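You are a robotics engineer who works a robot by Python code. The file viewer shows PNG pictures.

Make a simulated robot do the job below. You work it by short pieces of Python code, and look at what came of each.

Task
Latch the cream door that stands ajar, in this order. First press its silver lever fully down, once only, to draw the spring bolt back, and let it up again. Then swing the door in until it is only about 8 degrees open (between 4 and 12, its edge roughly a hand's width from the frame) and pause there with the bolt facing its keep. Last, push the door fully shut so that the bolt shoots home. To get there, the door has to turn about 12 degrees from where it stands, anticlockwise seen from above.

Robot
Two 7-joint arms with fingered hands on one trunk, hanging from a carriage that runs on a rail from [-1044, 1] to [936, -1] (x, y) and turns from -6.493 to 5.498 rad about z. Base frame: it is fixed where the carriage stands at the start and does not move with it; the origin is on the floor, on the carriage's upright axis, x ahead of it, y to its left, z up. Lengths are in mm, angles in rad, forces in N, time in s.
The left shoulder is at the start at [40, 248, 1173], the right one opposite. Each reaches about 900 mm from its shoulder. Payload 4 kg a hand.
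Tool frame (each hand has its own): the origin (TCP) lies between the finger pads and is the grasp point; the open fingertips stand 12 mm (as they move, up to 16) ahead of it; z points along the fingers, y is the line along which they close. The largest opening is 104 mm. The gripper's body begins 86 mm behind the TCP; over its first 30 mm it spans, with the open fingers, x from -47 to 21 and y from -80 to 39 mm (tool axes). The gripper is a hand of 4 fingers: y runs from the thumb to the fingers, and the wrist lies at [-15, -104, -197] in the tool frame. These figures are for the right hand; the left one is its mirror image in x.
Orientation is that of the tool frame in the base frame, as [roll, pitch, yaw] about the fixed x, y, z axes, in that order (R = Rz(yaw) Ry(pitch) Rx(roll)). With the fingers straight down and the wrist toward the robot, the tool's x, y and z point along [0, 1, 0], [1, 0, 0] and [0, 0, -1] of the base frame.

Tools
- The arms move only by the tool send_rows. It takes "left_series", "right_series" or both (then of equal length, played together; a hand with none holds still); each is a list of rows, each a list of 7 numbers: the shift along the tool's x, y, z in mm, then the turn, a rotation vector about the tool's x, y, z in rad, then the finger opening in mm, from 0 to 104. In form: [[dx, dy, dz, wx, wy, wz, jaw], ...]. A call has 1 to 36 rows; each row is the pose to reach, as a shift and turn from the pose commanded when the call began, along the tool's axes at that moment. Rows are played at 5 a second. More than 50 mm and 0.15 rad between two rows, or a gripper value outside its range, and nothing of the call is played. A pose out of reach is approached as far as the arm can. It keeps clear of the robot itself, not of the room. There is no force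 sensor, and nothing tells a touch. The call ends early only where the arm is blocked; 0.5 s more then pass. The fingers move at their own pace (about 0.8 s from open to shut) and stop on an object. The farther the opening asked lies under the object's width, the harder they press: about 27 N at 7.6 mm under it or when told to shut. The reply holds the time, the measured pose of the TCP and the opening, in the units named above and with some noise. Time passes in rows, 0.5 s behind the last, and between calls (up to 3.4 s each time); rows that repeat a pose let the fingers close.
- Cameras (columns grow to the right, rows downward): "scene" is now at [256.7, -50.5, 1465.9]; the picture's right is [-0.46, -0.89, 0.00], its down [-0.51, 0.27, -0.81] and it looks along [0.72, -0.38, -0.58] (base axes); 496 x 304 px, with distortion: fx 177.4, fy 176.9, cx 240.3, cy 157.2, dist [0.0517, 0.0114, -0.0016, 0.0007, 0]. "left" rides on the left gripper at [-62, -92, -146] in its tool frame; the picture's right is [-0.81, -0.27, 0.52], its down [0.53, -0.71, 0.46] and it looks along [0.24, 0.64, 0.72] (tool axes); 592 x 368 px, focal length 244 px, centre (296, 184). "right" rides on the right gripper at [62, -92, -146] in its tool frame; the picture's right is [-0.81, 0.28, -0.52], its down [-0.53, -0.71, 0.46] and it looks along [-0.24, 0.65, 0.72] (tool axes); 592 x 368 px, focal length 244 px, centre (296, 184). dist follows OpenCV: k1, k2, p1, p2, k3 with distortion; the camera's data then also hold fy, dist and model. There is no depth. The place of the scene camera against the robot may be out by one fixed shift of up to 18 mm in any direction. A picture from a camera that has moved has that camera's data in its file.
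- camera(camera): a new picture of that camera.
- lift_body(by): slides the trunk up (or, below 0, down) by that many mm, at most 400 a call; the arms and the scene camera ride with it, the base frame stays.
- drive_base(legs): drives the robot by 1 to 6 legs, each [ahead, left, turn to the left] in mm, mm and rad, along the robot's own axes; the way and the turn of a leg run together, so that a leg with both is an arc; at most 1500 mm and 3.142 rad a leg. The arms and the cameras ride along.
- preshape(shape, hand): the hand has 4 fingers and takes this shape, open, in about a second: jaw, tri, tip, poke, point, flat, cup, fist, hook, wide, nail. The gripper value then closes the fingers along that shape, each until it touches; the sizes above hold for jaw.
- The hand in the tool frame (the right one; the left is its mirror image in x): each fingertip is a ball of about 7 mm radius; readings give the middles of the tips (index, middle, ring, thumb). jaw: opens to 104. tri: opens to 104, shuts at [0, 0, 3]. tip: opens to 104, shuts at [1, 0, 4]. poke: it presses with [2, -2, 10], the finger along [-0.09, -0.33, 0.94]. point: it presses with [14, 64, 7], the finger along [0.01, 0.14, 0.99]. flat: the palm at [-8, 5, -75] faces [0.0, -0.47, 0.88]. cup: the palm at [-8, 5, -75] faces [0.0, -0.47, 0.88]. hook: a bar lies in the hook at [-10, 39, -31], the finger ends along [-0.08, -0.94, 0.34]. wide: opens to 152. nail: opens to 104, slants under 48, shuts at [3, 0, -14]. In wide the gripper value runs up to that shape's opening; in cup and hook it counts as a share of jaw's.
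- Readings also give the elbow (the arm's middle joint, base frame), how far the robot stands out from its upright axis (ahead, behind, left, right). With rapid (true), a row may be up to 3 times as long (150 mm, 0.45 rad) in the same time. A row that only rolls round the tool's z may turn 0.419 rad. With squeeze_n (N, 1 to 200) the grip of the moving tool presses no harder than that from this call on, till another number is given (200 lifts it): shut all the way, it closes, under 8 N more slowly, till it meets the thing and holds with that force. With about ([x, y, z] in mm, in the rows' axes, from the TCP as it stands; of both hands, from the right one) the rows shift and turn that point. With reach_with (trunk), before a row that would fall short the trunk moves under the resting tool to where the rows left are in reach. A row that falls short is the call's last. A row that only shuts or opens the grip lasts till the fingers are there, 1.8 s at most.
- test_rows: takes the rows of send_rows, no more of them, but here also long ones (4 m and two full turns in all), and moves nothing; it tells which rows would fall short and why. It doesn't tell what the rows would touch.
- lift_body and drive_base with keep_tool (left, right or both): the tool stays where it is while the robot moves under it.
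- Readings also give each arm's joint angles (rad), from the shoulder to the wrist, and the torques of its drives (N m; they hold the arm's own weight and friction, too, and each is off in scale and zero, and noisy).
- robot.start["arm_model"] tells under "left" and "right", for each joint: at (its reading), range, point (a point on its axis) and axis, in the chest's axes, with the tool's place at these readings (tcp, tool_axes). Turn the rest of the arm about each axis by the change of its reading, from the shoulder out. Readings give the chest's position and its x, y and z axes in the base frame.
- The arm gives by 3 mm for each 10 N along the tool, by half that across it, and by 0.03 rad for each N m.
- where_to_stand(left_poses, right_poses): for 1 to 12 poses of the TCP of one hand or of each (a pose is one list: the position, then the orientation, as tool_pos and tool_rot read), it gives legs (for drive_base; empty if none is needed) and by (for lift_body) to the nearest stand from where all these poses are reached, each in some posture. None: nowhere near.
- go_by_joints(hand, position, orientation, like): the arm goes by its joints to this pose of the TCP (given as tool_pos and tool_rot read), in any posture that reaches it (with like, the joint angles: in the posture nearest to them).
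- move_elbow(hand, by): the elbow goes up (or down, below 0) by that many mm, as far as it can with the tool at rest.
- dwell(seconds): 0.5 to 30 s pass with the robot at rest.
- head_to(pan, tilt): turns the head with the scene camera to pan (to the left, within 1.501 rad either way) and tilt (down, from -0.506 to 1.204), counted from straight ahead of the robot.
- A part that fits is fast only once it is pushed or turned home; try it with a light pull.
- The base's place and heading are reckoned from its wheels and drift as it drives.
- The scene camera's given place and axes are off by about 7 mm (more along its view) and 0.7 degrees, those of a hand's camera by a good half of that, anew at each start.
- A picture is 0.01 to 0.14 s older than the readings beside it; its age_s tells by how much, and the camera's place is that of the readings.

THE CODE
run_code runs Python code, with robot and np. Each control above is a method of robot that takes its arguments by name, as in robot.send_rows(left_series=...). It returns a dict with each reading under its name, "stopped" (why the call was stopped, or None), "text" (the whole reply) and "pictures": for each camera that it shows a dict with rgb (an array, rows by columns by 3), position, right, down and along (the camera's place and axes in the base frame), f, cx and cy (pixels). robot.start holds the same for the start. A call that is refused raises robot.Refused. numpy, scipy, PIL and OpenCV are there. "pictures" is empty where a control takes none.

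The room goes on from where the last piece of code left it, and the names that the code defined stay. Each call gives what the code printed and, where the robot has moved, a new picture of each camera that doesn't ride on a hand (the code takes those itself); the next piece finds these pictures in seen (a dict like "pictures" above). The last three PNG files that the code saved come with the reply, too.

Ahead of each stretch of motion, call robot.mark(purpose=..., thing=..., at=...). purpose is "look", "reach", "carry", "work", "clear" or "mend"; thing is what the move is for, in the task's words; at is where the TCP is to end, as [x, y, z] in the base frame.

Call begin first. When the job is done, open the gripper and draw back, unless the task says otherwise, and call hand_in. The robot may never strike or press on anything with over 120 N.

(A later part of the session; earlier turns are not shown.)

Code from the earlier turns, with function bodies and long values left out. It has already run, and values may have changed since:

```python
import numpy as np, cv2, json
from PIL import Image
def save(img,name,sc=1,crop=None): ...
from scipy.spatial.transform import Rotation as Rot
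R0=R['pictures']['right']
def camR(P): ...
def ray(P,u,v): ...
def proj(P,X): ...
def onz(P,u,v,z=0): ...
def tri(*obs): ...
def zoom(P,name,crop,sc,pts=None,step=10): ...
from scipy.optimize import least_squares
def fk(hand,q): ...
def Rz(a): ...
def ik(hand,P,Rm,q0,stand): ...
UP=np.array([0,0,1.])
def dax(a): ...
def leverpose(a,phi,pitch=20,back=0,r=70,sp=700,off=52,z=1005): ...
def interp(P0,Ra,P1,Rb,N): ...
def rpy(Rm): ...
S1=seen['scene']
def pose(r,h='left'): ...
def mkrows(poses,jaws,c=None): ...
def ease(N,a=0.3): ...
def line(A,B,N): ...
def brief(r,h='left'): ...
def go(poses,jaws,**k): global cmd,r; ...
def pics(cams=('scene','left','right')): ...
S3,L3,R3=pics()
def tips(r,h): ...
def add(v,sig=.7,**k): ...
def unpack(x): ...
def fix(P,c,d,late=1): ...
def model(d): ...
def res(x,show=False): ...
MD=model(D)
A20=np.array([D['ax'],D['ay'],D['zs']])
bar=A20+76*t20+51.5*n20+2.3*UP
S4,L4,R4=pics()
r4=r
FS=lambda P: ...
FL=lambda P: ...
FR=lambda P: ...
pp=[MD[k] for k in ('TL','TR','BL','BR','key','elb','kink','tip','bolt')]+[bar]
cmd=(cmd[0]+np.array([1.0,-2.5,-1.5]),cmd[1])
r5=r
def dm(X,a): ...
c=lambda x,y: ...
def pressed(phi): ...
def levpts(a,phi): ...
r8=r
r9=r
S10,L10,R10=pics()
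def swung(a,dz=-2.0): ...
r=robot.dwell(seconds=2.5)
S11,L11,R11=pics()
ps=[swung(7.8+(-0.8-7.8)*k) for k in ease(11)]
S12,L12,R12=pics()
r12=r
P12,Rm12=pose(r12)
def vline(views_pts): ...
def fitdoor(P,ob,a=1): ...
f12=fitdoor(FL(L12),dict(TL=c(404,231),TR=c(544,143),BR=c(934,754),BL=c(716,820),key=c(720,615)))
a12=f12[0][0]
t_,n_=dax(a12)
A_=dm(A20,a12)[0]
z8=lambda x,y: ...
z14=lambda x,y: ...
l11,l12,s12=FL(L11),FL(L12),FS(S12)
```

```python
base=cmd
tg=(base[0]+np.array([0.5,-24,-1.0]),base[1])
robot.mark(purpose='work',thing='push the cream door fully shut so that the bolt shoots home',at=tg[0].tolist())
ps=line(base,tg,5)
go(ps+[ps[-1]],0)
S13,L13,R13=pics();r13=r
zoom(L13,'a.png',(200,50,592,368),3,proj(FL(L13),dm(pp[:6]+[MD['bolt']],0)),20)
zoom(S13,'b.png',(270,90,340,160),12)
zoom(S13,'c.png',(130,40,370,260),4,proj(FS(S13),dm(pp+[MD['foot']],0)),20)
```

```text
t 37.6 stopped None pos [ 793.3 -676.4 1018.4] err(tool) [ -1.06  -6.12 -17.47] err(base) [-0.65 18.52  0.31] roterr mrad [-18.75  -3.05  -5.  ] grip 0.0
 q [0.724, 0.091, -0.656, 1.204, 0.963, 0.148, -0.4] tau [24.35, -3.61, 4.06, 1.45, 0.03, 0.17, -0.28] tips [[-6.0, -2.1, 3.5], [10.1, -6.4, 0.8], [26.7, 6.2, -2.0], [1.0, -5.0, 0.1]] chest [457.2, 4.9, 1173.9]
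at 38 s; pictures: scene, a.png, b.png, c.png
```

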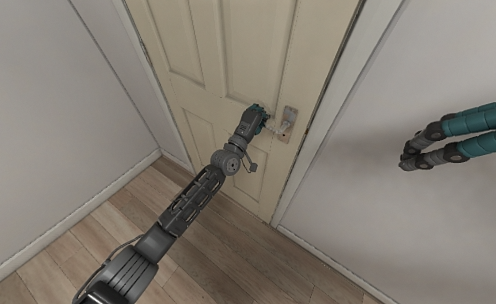

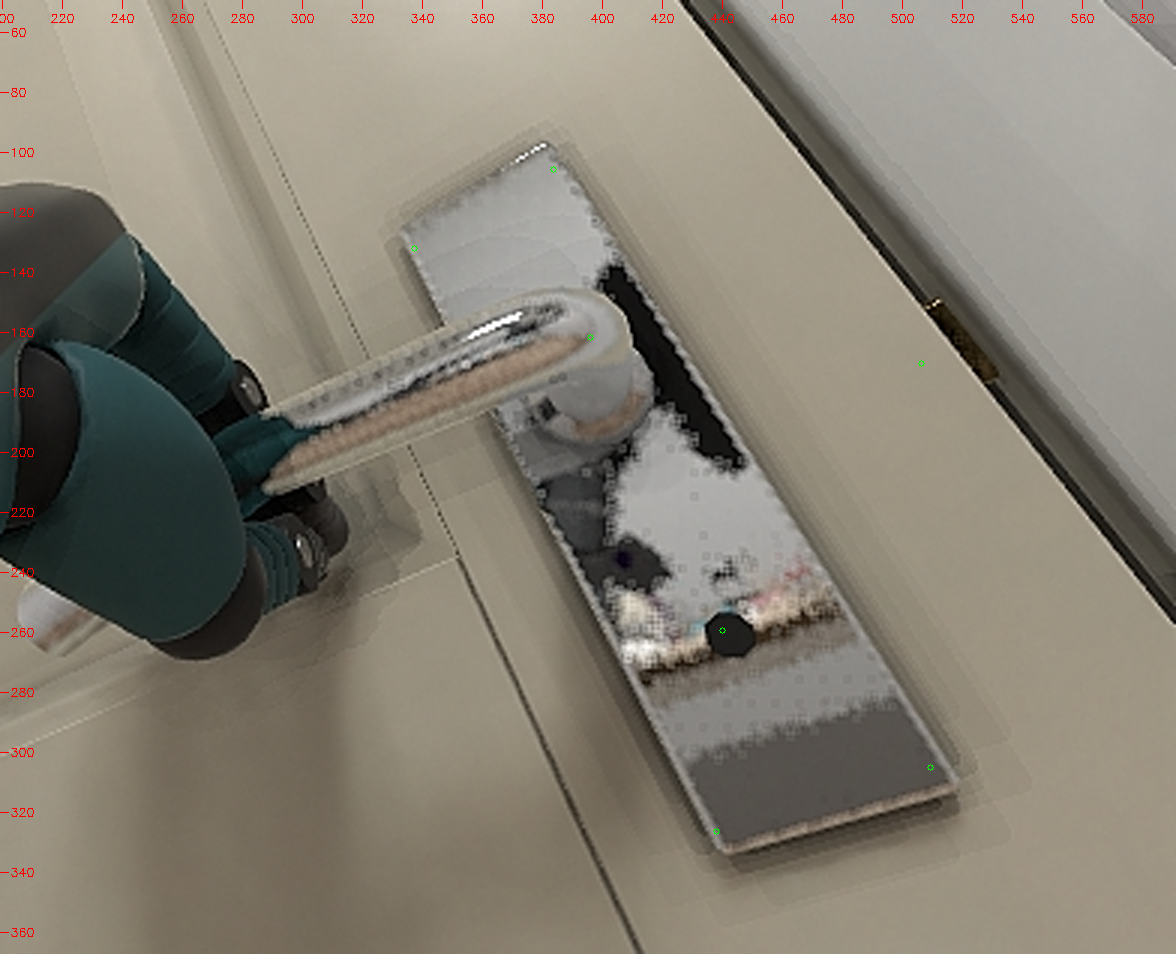

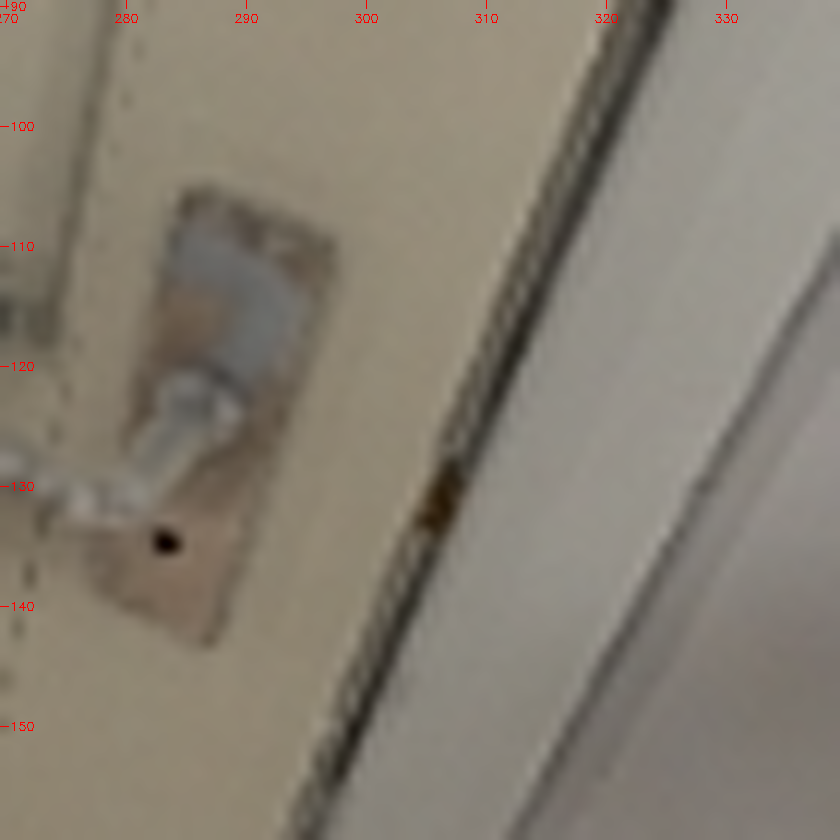

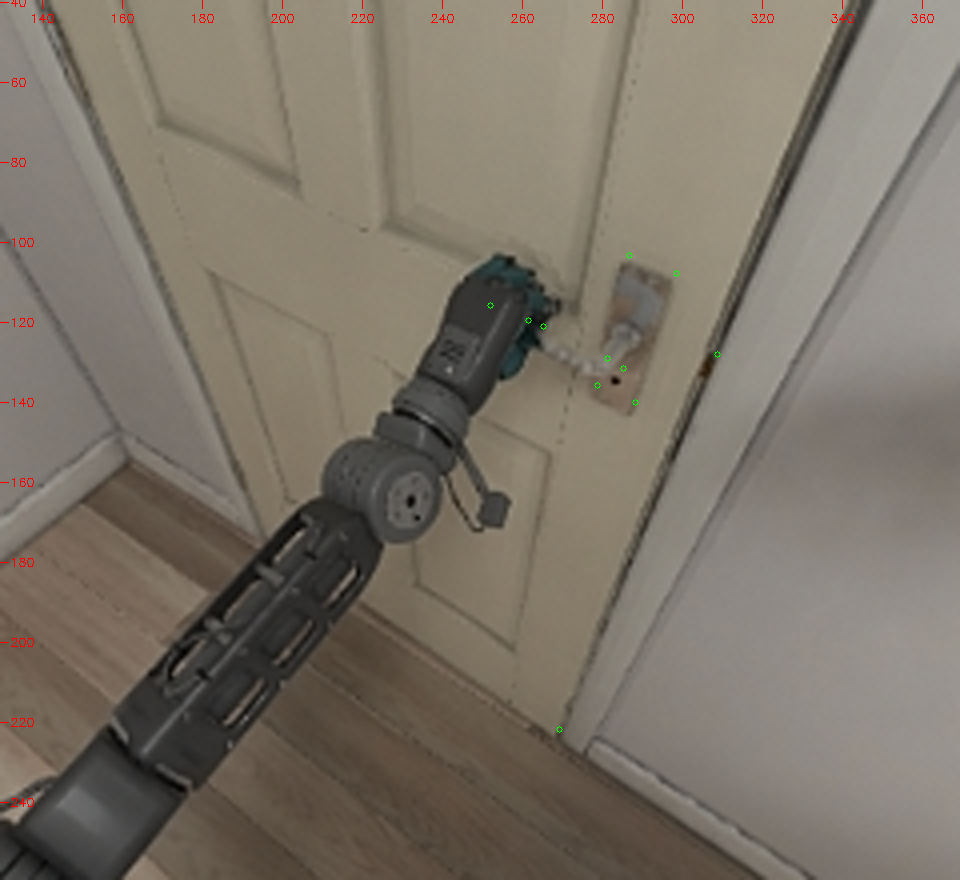

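```python
f13=fitdoor(FL(L13),dict(TL=c(401,234),TR=c(548,142),BR=c(960,786),BL=c(724,852),key=c(730,635)));print(f13)
a13=f13[0][0];t_,n_=dax(a13);A_=dm(A20,a13)[0]
print('tips to face',(tips(r13,'left')-A_)@n_+6-7)
def jac(r):
    q=np.array(r['left_joint angles']);p,Rm,_=fk('left',q);J=[]
    C=np.array(r['chest axes']).T
    for i in range(7):
        dq=q.copy();dq[i]+=1e-5;p2,R2,_=fk('left',dq)
        J.append(np.r_[C@(p2-p)/1e-5/1000,C@Rot.from_matrix(R2@Rm.T).as_rotvec()/1e-5])
    return np.array(J)
def wrench(r,r0):
    d=np.array(r['left_joint torques'])-np.array(r0['left_joint torques']);J=jac(r)
    W=np.diag([1,1,1,.03,.03,.03]);x=np.linalg.lstsq(np.r_[J@W,0.01*np.eye(6)],np.r_[d,np.zeros(6)],rcond=None)[0];return W@x
print('push 13-12',wrench(r13,r12),'press 9-8',wrench(r9,r8),'5-4',wrench(r5,r4))
# floor view rectified
def floorview(P,z=0,x=(500,1600),y=(-780,-560),sc=1.2):
    xs=np.arange(x[1],x[0],-1/sc);ys=np.arange(y[0],y[1],1/sc/1.5);X,Y=np.meshgrid(xs,ys)
    uv=proj(P,np.c_[X.ravel(),Y.ravel(),np.full(X.size,z)]).reshape(*X.shape,2).astype('f4')
    return cv2.remap(np.asarray(P['rgb']),uv[...,0],uv[...,1],cv2.INTER_CUBIC)
Image.fromarray(np.vstack([floorview(FS(S13)),floorview(FR(R13)),floorview(FR(R3))])).save('a.png')
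def bright(P,g=.55):
    Q=dict(P);Q['rgb']=(255*(np.asarray(P['rgb'])/255.)**g).astype('u1');return Q
zoom(bright(L13),'b.png',(480,120,560,200),12)
zoom(bright(L11),'c.png',(460,130,540,210),12)
```

```text
(array([ 1.  ,  0.24, -0.04]), np.float64(1.458207697602404))
tips to face [4.46 8.34 6.82 8.58]
push 13-12 [  5.11 -37.99  -5.82   0.64   0.17   0.47] press 9-8 [-4.93  4.98 -4.96  0.23 -0.12 -0.3 ] 5-4 [ 1.88 -5.28  6.57 -0.45  0.1  -0.28]
at 38 s; pictures: a.png, b.png, c.png
```

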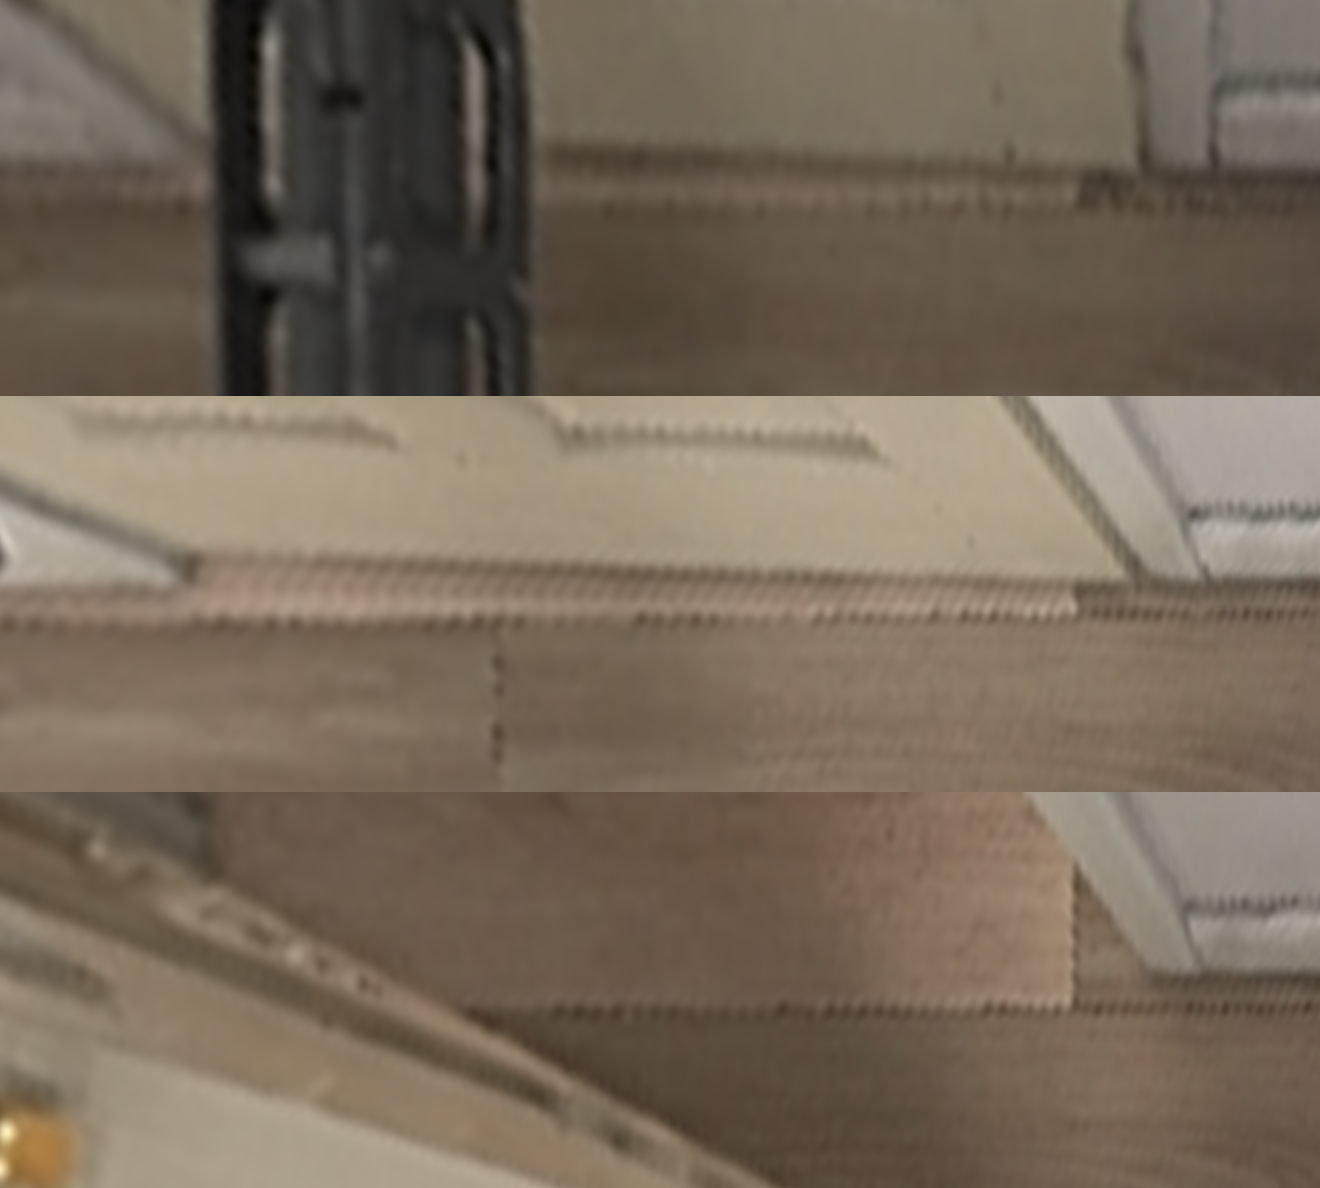

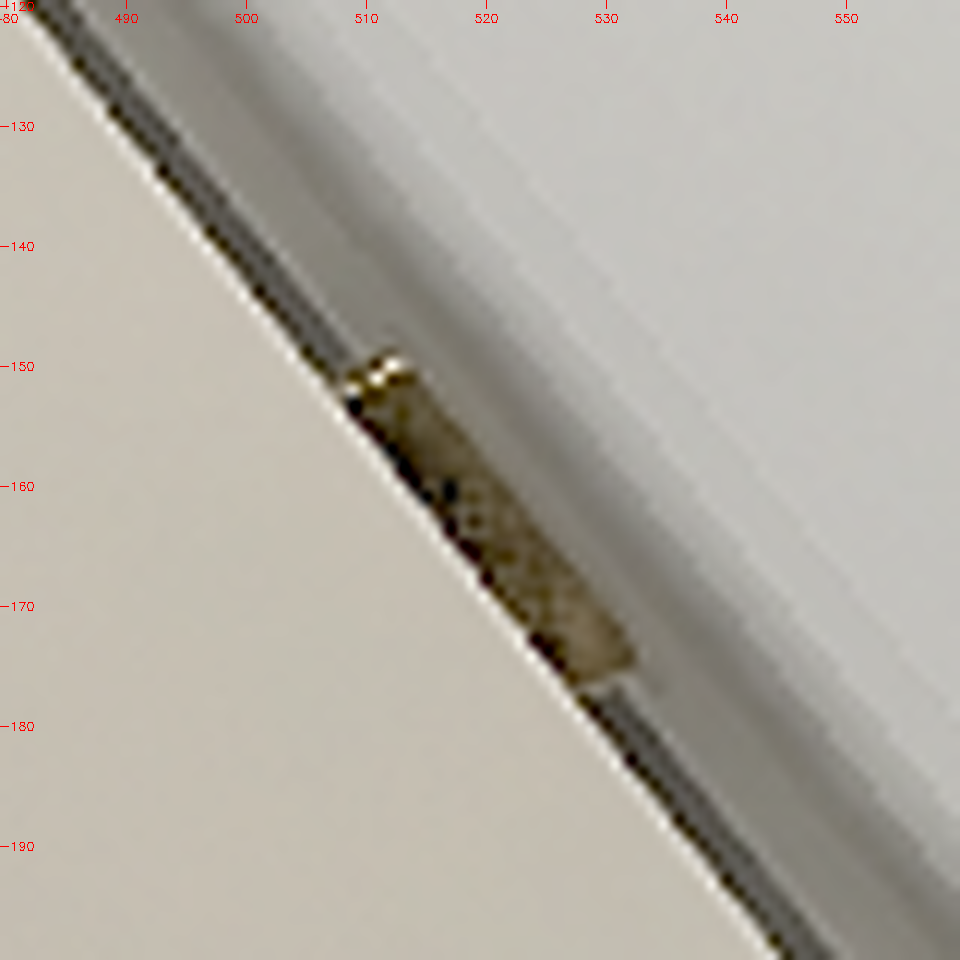

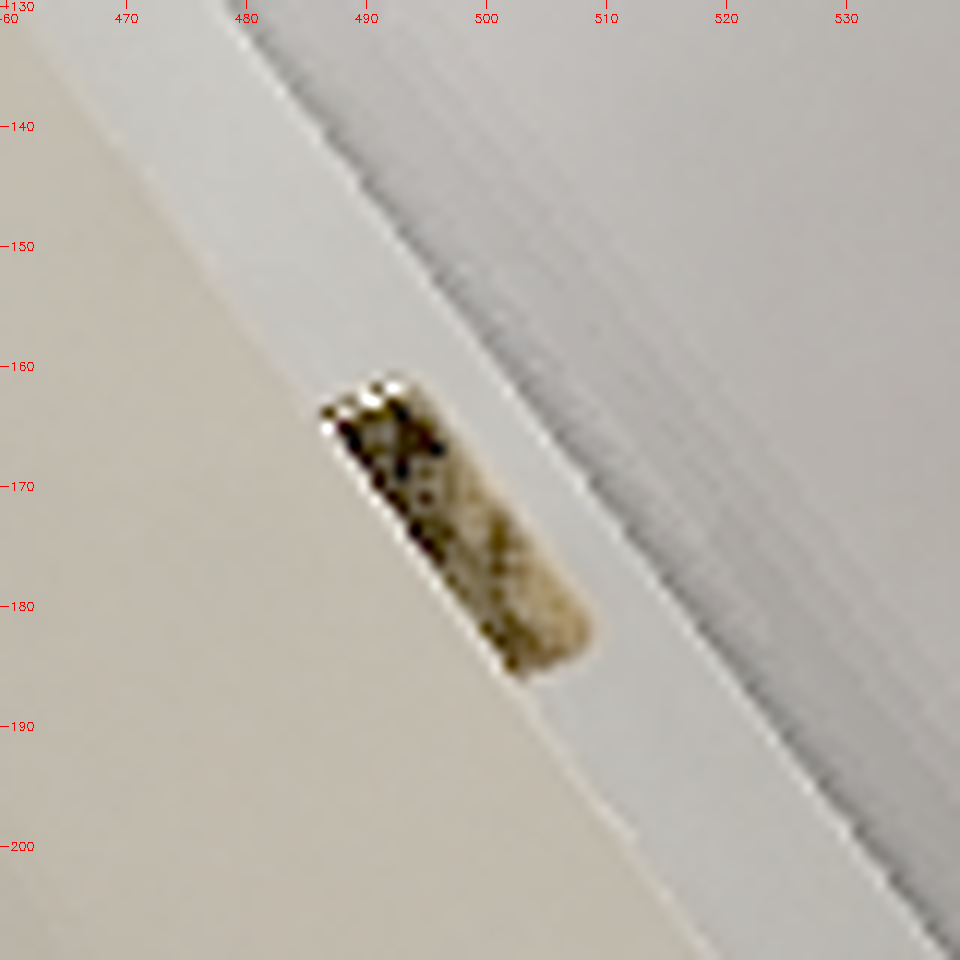

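```python
def doorframe(f):
    a,du,dz=f[0];t,n=dax(a);A=dm(A20,a)[0]+du*t+dz*UP;return A,t,n
def onw(P,f,u,v,w):
    A,t,n=doorframe(f);o,d=ray(P,u,v);X=o+d*((A+w*n-o)@n)/(d@n);return np.array([(X-A)@t,w,X[2]-A[2]])
f11=fitdoor(FL(L11),dict(TL=c(417,266),TR=c(550,192),BR=c(886,742),BL=c(696,801),key=c(701,620)),8)
z12=lambda x0,y0,x,y:(x0+x/12-.5,y0+y/12-.5)
for w in (-14,-18,-22):
    print(w,'L11',onw(FL(L11),f11,*z12(460,130,405,378),w),onw(FL(L11),f11,*z12(460,130,597,640),w),
      'L12',onw(FL(L12),f12,*z8(537,465),w),onw(FL(L12),f12,*z8(688,663),w),
      'L13',onw(FL(L13),f13,*z12(480,120,402,350),w),onw(FL(L13),f13,*z12(480,120,640,663),w))
print('edge',onw(FL(L11),f11,*z12(460,130,322,412),-6),onw(FL(L13),f13,*z12(480,120,335,400),-6))
def doorview(P,f,w,ur=(135,-95),zr=(40,-45),sc=5):
    A,t,n=doorframe(f);U,Z=np.meshgrid(np.arange(ur[0],ur[1],-1/sc),np.arange(zr[0],zr[1],-1/sc))
    X=A+w*n+U.reshape(-1,1)*t+Z.reshape(-1,1)*UP
    uv=proj(P,X).reshape(*U.shape,2).astype('f4');im=cv2.remap(np.asarray(P['rgb']),uv[...,0],uv[...,1],cv2.INTER_CUBIC)
    y=int(zr[0]*sc);cv2.line(im,(0,y),(im.shape[1],y),(255,0,0),1);return im
Image.fromarray(np.vstack([doorview(FL(P),f,52,zr=(25,-25)) for P,f in ((L4,fitdoor(FL(L4),dict(TL=c(432,290),TR=c(555,224),BR=c(871,738),BL=c(694,796),key=c(699,625)),20)),(L11,f11),(L12,f12),(L13,f13))])).save('a.png')
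Image.fromarray(np.hstack([doorview(bright(FL(P)),f,-17,(-55,-100),(10,-50),9) for P,f in ((L11,f11),(L12,f12),(L13,f13))])).save('b.png')
Image.fromarray(np.hstack([cv2.resize(np.asarray(P['rgb'])[y-12:y+12,x-12:x+12],None,fx=16,fy=16,interpolation=cv2.INTER_CUBIC) for P,x,y in ((R0,265,165),(R3,265,163),(R10,260,157),(S1,177,270))])).save('c.png')
```

```text
-14 L11 [-69.67 -14.   -11.35] [-69.57 -14.   -29.63] L12 [-69.06 -14.   -11.79] [-68.76 -14.   -30.36] L13 [-69.57 -14.   -11.15] [-69.09 -14.   -29.81]
-18 L11 [-71.29 -18.   -10.93] [-71.19 -18.   -29.55] L12 [-70.77 -18.   -11.29] [-70.45 -18.   -30.25] L13 [-71.37 -18.   -10.64] [-70.88 -18.   -29.7 ]
-22 L11 [-72.91 -22.   -10.51] [-72.81 -22.   -29.48] L12 [-72.47 -22.   -10.8 ] [-72.15 -22.   -30.14] L13 [-73.16 -22.   -10.13] [-72.66 -22.   -29.59]
edge [-61.9   -6.   -12.04] [-62.38  -6.   -13.06]
at 38 s; pictures: a.png, b.png, c.png
```

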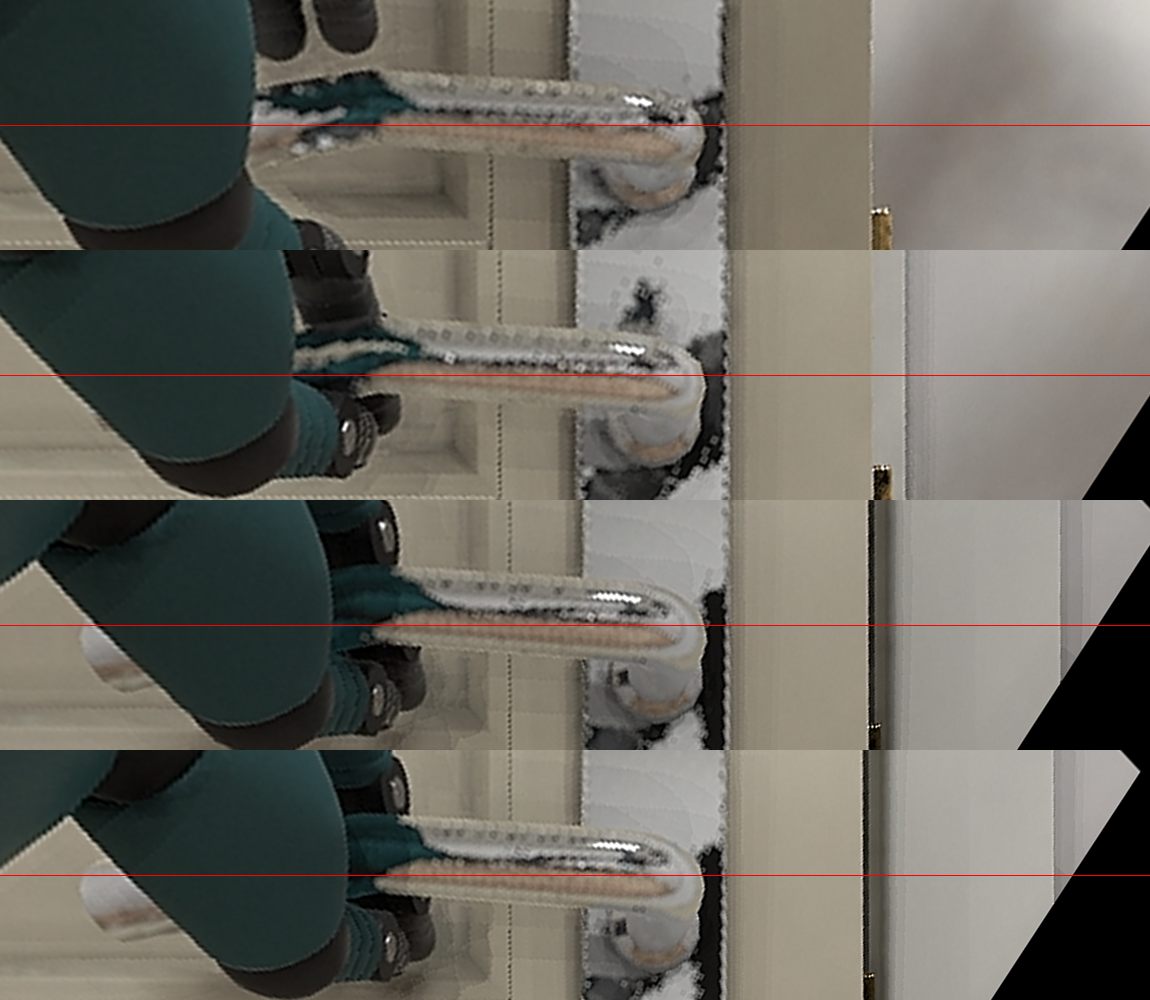

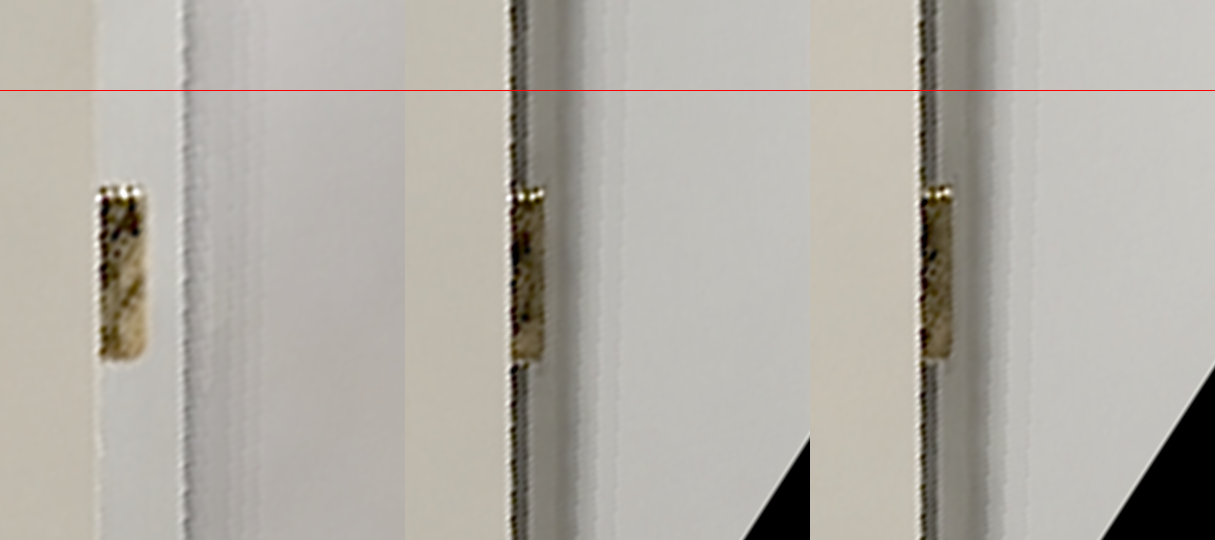

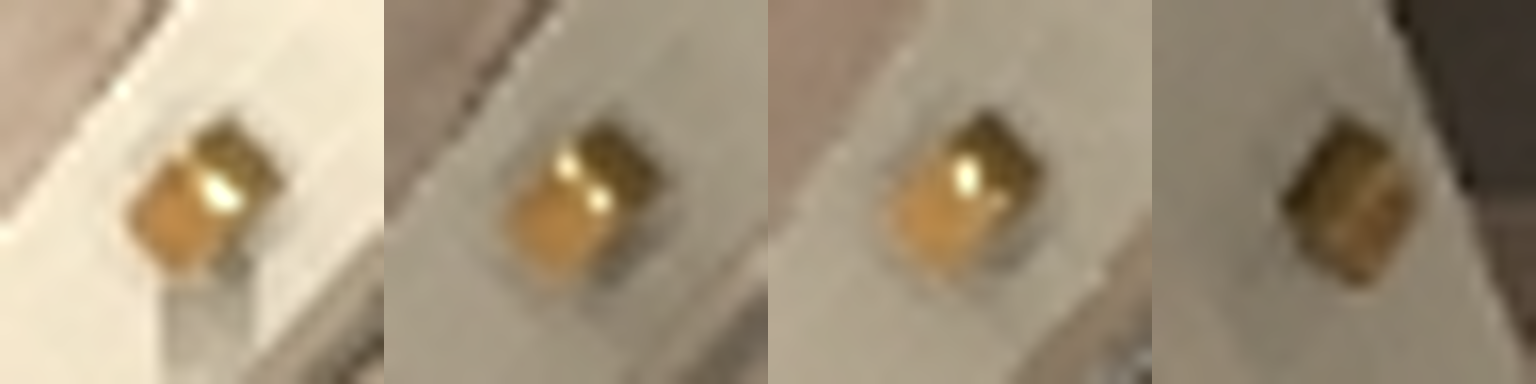

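```python
tg=(np.array([cmd[0][0],-665.0,cmd[0][2]]),cmd[1])
robot.mark(purpose='mend',thing='ease off the cream door and try the latch with a light pull',at=tg[0].tolist())
ps=line(cmd,tg,5)
go(ps+[ps[-1]],0)
S14,L14,R14=pics();r14=r
zoom(L14,'a.png',(200,50,592,368),3,proj(FL(L14),dm(pp[:6]+[MD['bolt']],1.1)),20)
Image.fromarray(np.vstack([floorview(FR(R12)),floorview(FR(R13)),floorview(FR(R14))])).save('b.png')
print(wrench(r14,r12))
```

```text
t 39.5 stopped None pos [ 794.3 -663.7 1016.7] err(tool) [ 0.44 -1.72 -0.77] err(base) [ 0.35  1.3  -1.39] roterr mrad [-2.75 -2.07 -2.16] grip 0.0
 q [0.641, 0.086, -0.578, 1.304, 0.946, 0.073, -0.456] tau [20.7, -3.55, 3.1, 8.13, 0.06, 1.69, 0.15] tips [[-5.8, -0.2, 2.2], [11.9, -6.0, 0.8], [26.7, 6.2, -2.0], [-0.2, -3.4, -0.3]] chest [458.5, -0.8, 1174.0]
[-2.08  3.61 -2.07  0.47  0.47  1.32]
at 40 s; pictures: scene, a.png, b.png
```

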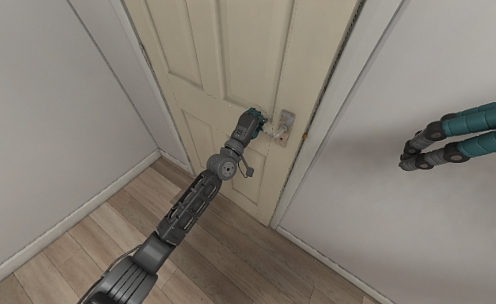

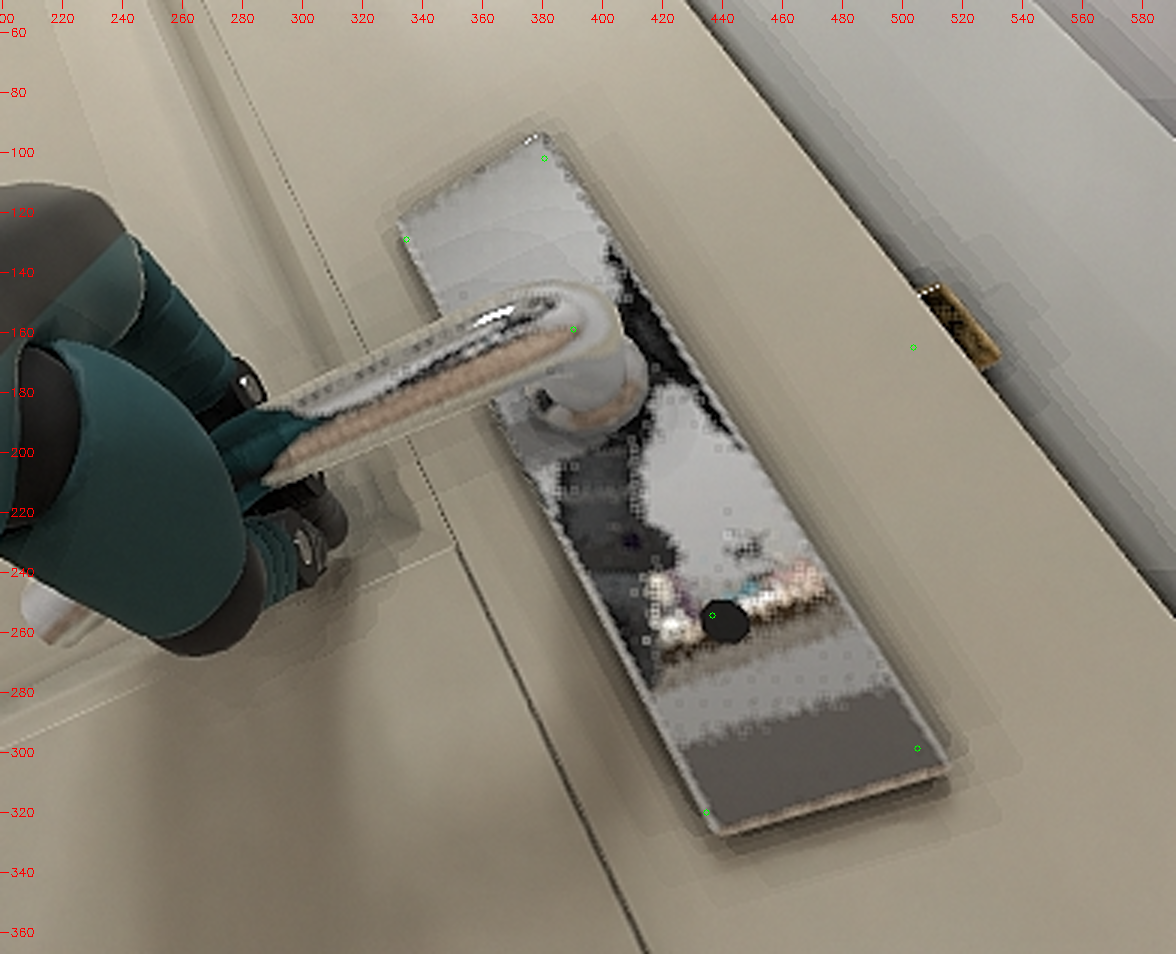

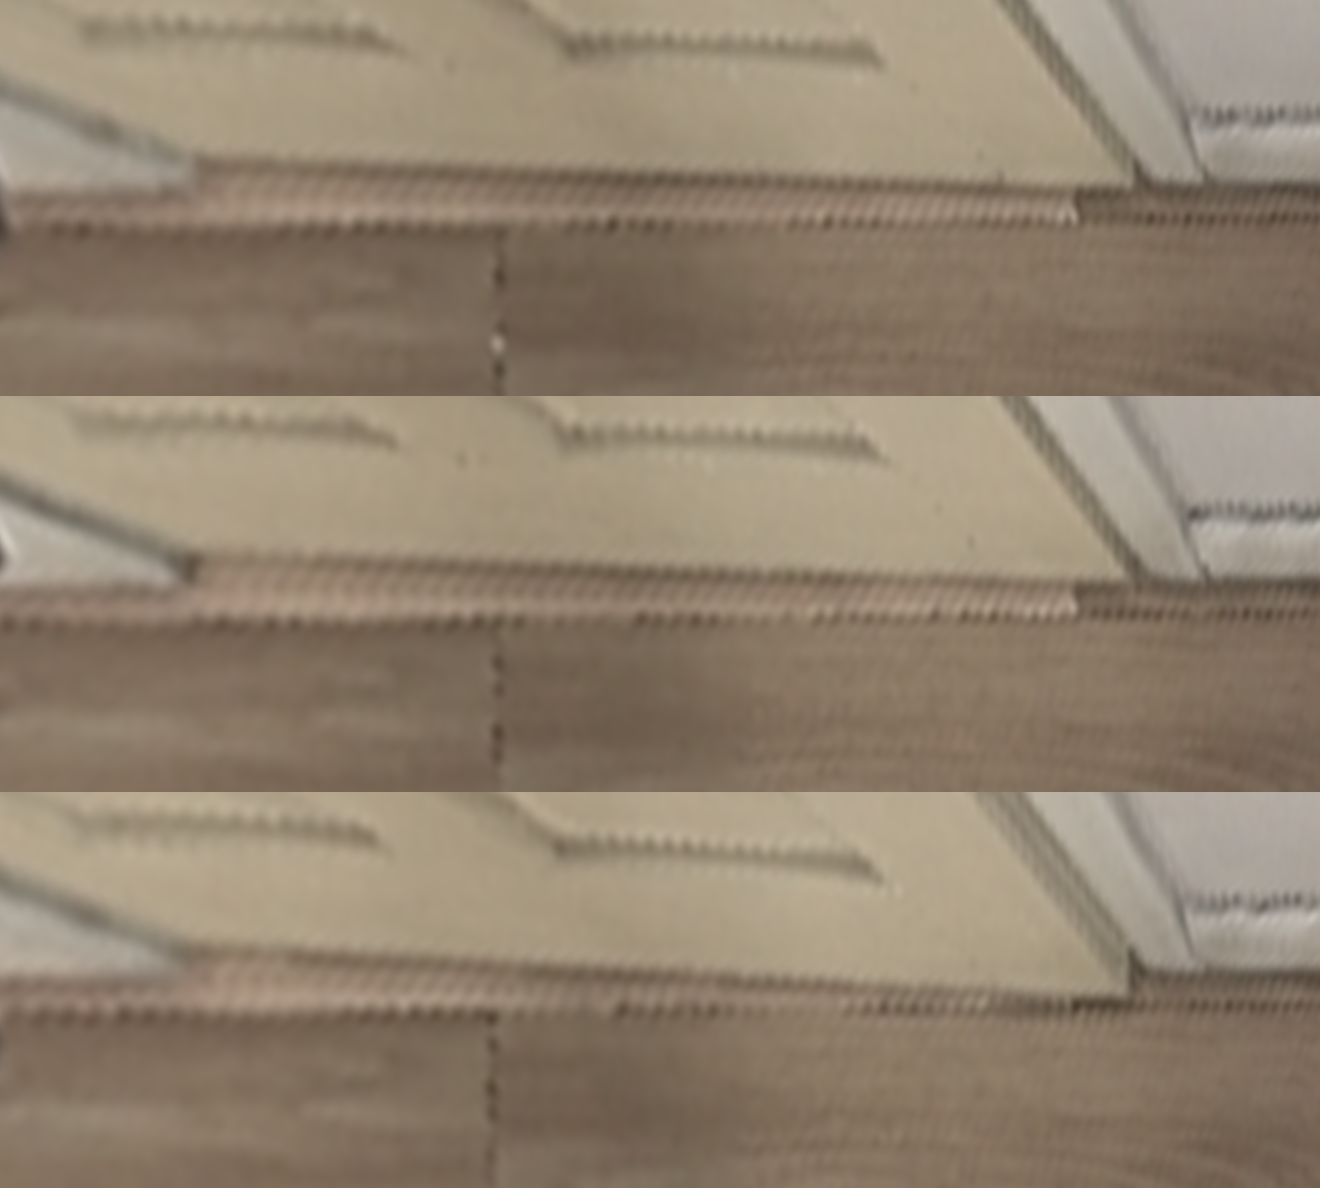

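```python
P0,Rh=cmd;zt=Rh[:,2]
way=[(P0-2*zt,30),(P0-6*zt,52),(P0-13*zt,58),(P0-28*zt,58),(P0-48*zt,58),(P0-68*zt,58),
     (np.array([788,-589,1056.]),56),(np.array([774,-588,1078.]),52),(np.array([757,-594,1100.]),48),(np.array([742,-604,1117.]),44),(np.array([733,-614,1126.]),40),(np.array([730,-619,1128.]),40)]
ps=[(p,Rh) for p,_ in way];js=[j for _,j in way]
tr=robot.test_rows(left_series=mkrows(ps+[(np.array([730,-740,1128.]),Rh)],js+[40]))['text'];print(tr)
assert 'every row is in reach' in tr
robot.mark(purpose='mend',thing='let go of the silver lever and go to the stile of the cream door',at=ps[-1][0].tolist())
go(ps,js)
r=robot.preshape(shape='fist',hand='left');brief(r)
S15,L15,R15=pics();r15=r
save(L15['rgb'],'a.png',2)
zoom(S15,'b.png',(170,40,370,220),5,None,20)
zoom(R15,'c.png',(200,20,450,260),4,None,20)
```

```text
every row is in reach
left fingertips at the last pose, as now bent (base frame): [[725.0, -742.0, 1127.0], [742.0, -738.0, 1121.0], [759.0, -740.0, 1132.0], [731.0, -738.0, 1124.0]]
t 42.5 stopped None pos [ 732.  -617.1 1127.5] err(tool) [ 2.   -0.97 -1.71] err(base) [ 2.   1.9 -0.5] roterr mrad [ 1.98  0.73 -3.18] grip 40.9
 q [0.49, -0.185, -0.361, 1.7, 0.255, -0.365, -0.103] tau [14.71, -4.88, -1.88, 6.45, 0.29, 1.19, 0.08] tips [[-5.8, 26.8, 4.1], [11.2, 26.6, 4.6], [26.5, 27.6, -0.1], [0.3, -28.4, 3.4]] chest [457.6, -1.5, 1174.2]
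t 44.1 stopped None pos [ 732.3 -616.9 1127.5] err(tool) [ 2.29 -1.02 -1.91] err(base) [ 2.3  2.1 -0.5] roterr mrad [ 1.98  0.73 -3.18] grip 0.0
 q [0.49, -0.185, -0.361, 1.702, 0.257, -0.365, -0.105] tau [14.97, -5.52, -1.8, 6.08, 0.23, 1.16, 0.12] tips [[-5.4, -6.0, -56.4], [9.8, -7.2, -55.3], [25.2, -11.0, -56.2], [-19.7, 20.7, -19.7]] chest [457.7, -1.4, 1174.2]
at 44 s; pictures: scene, a.png, b.png, c.png
```

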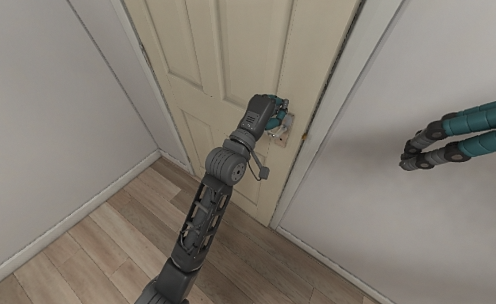

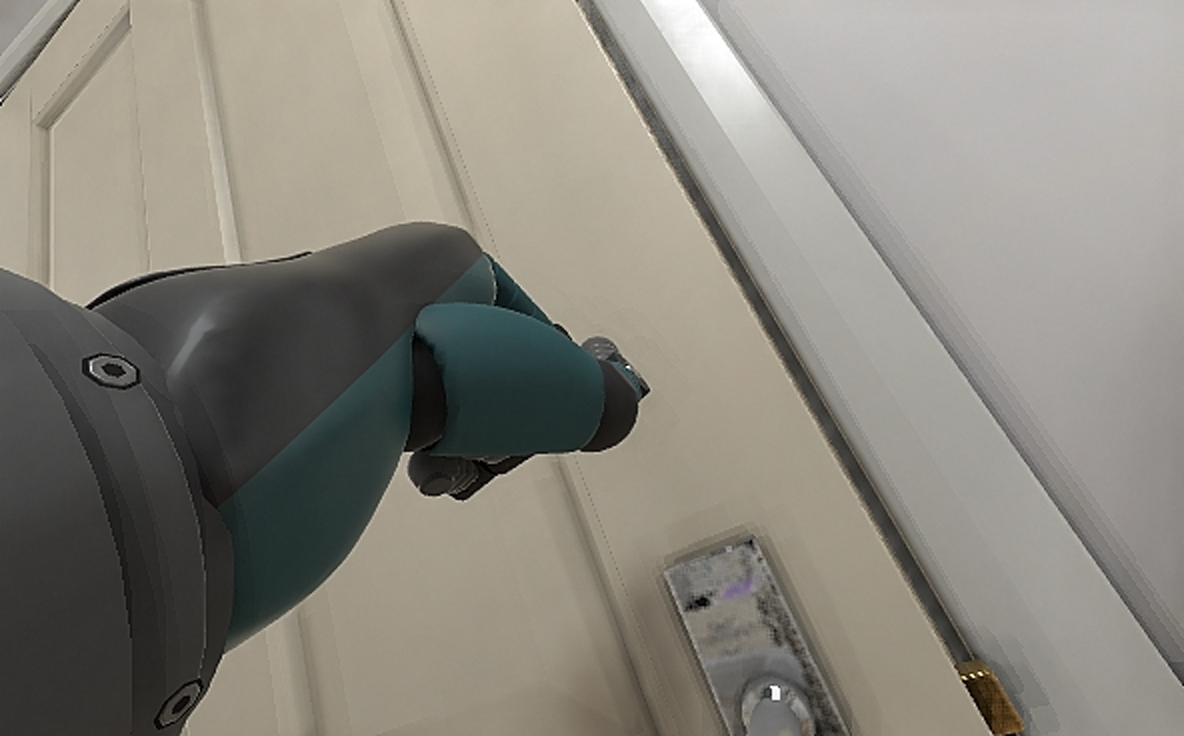

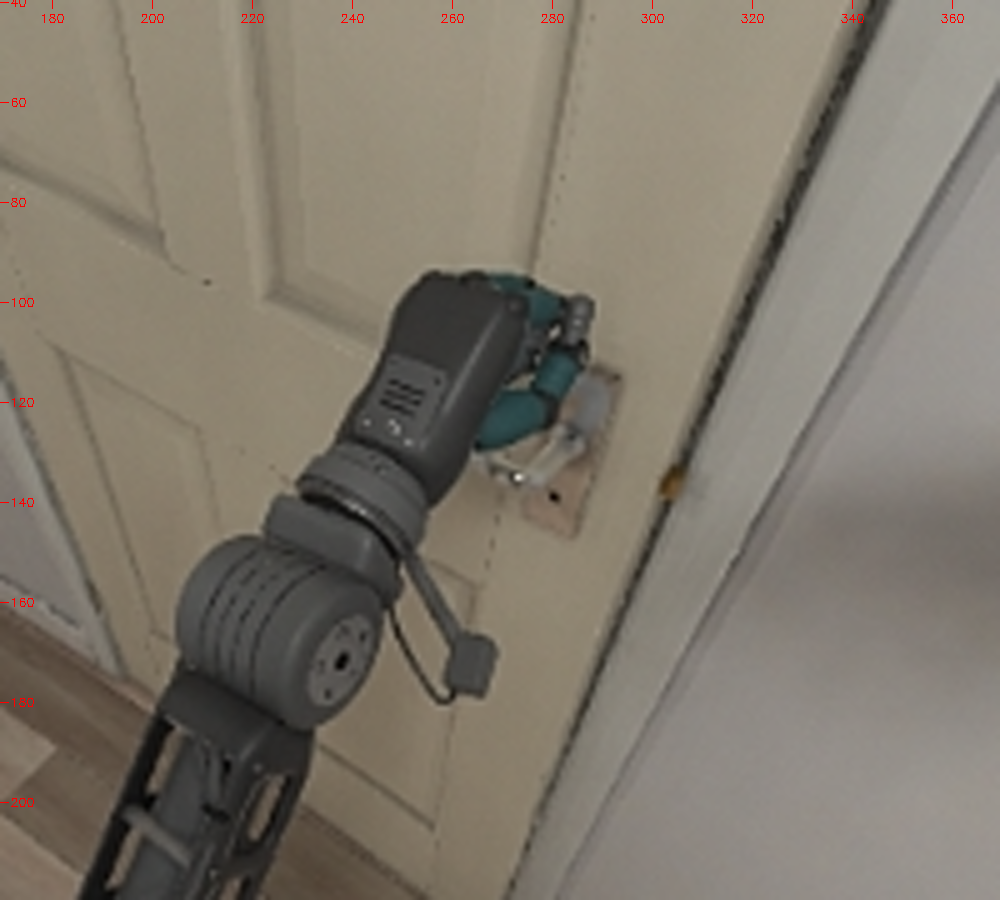

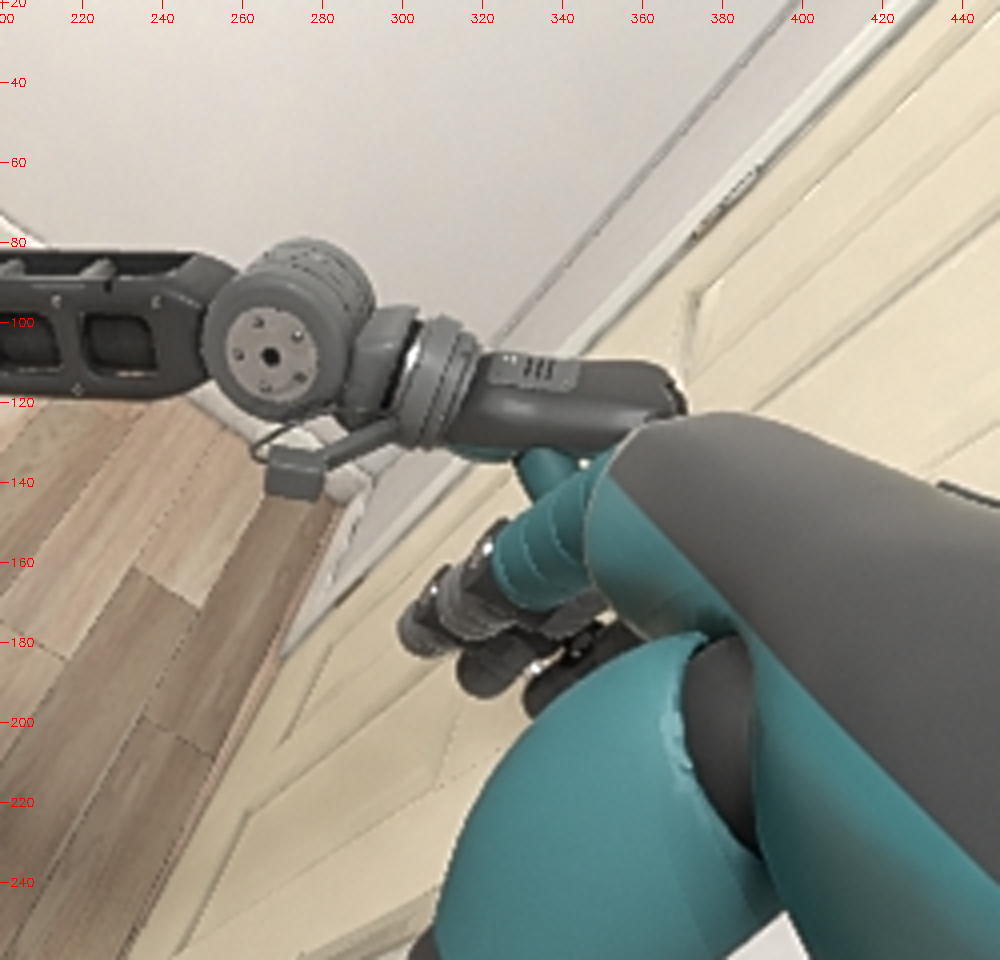

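```python
cmd=(cmd[0]+np.array([1.5,1.5,-0.3]),cmd[1])
Rf=Rz(np.radians(-9))@cmd[1]
ys=[-625,-638,-653,-667,-678,-687,-695,-703,-710,-715,-715]
ps=[(np.array([731,y,1128.]),Rz(np.radians(-9*min(1,(i+.6)/4.6)))@cmd[1]) for i,y in enumerate(ys)]
robot.mark(purpose='work',thing='push the cream door fully shut so that the bolt shoots home',at=ps[-1][0].tolist())
go(ps,0)
S16,L16,R16=pics();r16=r
print(wrench(r16,r15))
save(L16['rgb'],'a.png',2)
zoom(S16,'b.png',(220,60,350,170),7,None,20)
Image.fromarray(np.vstack([floorview(FR(R13)),floorview(FR(R16))])).save('c.png')
```

```text
t 46.8 stopped None pos [ 728.4 -702.1 1123.7] err(tool) [-4.45 -8.61 -9.89] err(base) [-2.6 12.9 -4.3] roterr mrad [-29.19  -4.3   12.36] grip 96.3
 q [0.92, 0.037, -0.702, 1.201, 0.501, -0.01, 0.178] tau [26.5, -3.92, 5.67, 2.26, 0.12, 0.28, 0.12] tips [[-5.6, -5.7, -57.2], [10.2, -7.1, -57.3], [24.8, -10.5, -63.4], [-19.4, 20.2, -25.2]] chest [457.4, 4.1, 1172.6]
[  9.96 -42.39  15.58   2.14  -0.28  -0.84]
at 47 s; pictures: scene, a.png, b.png, c.png
```

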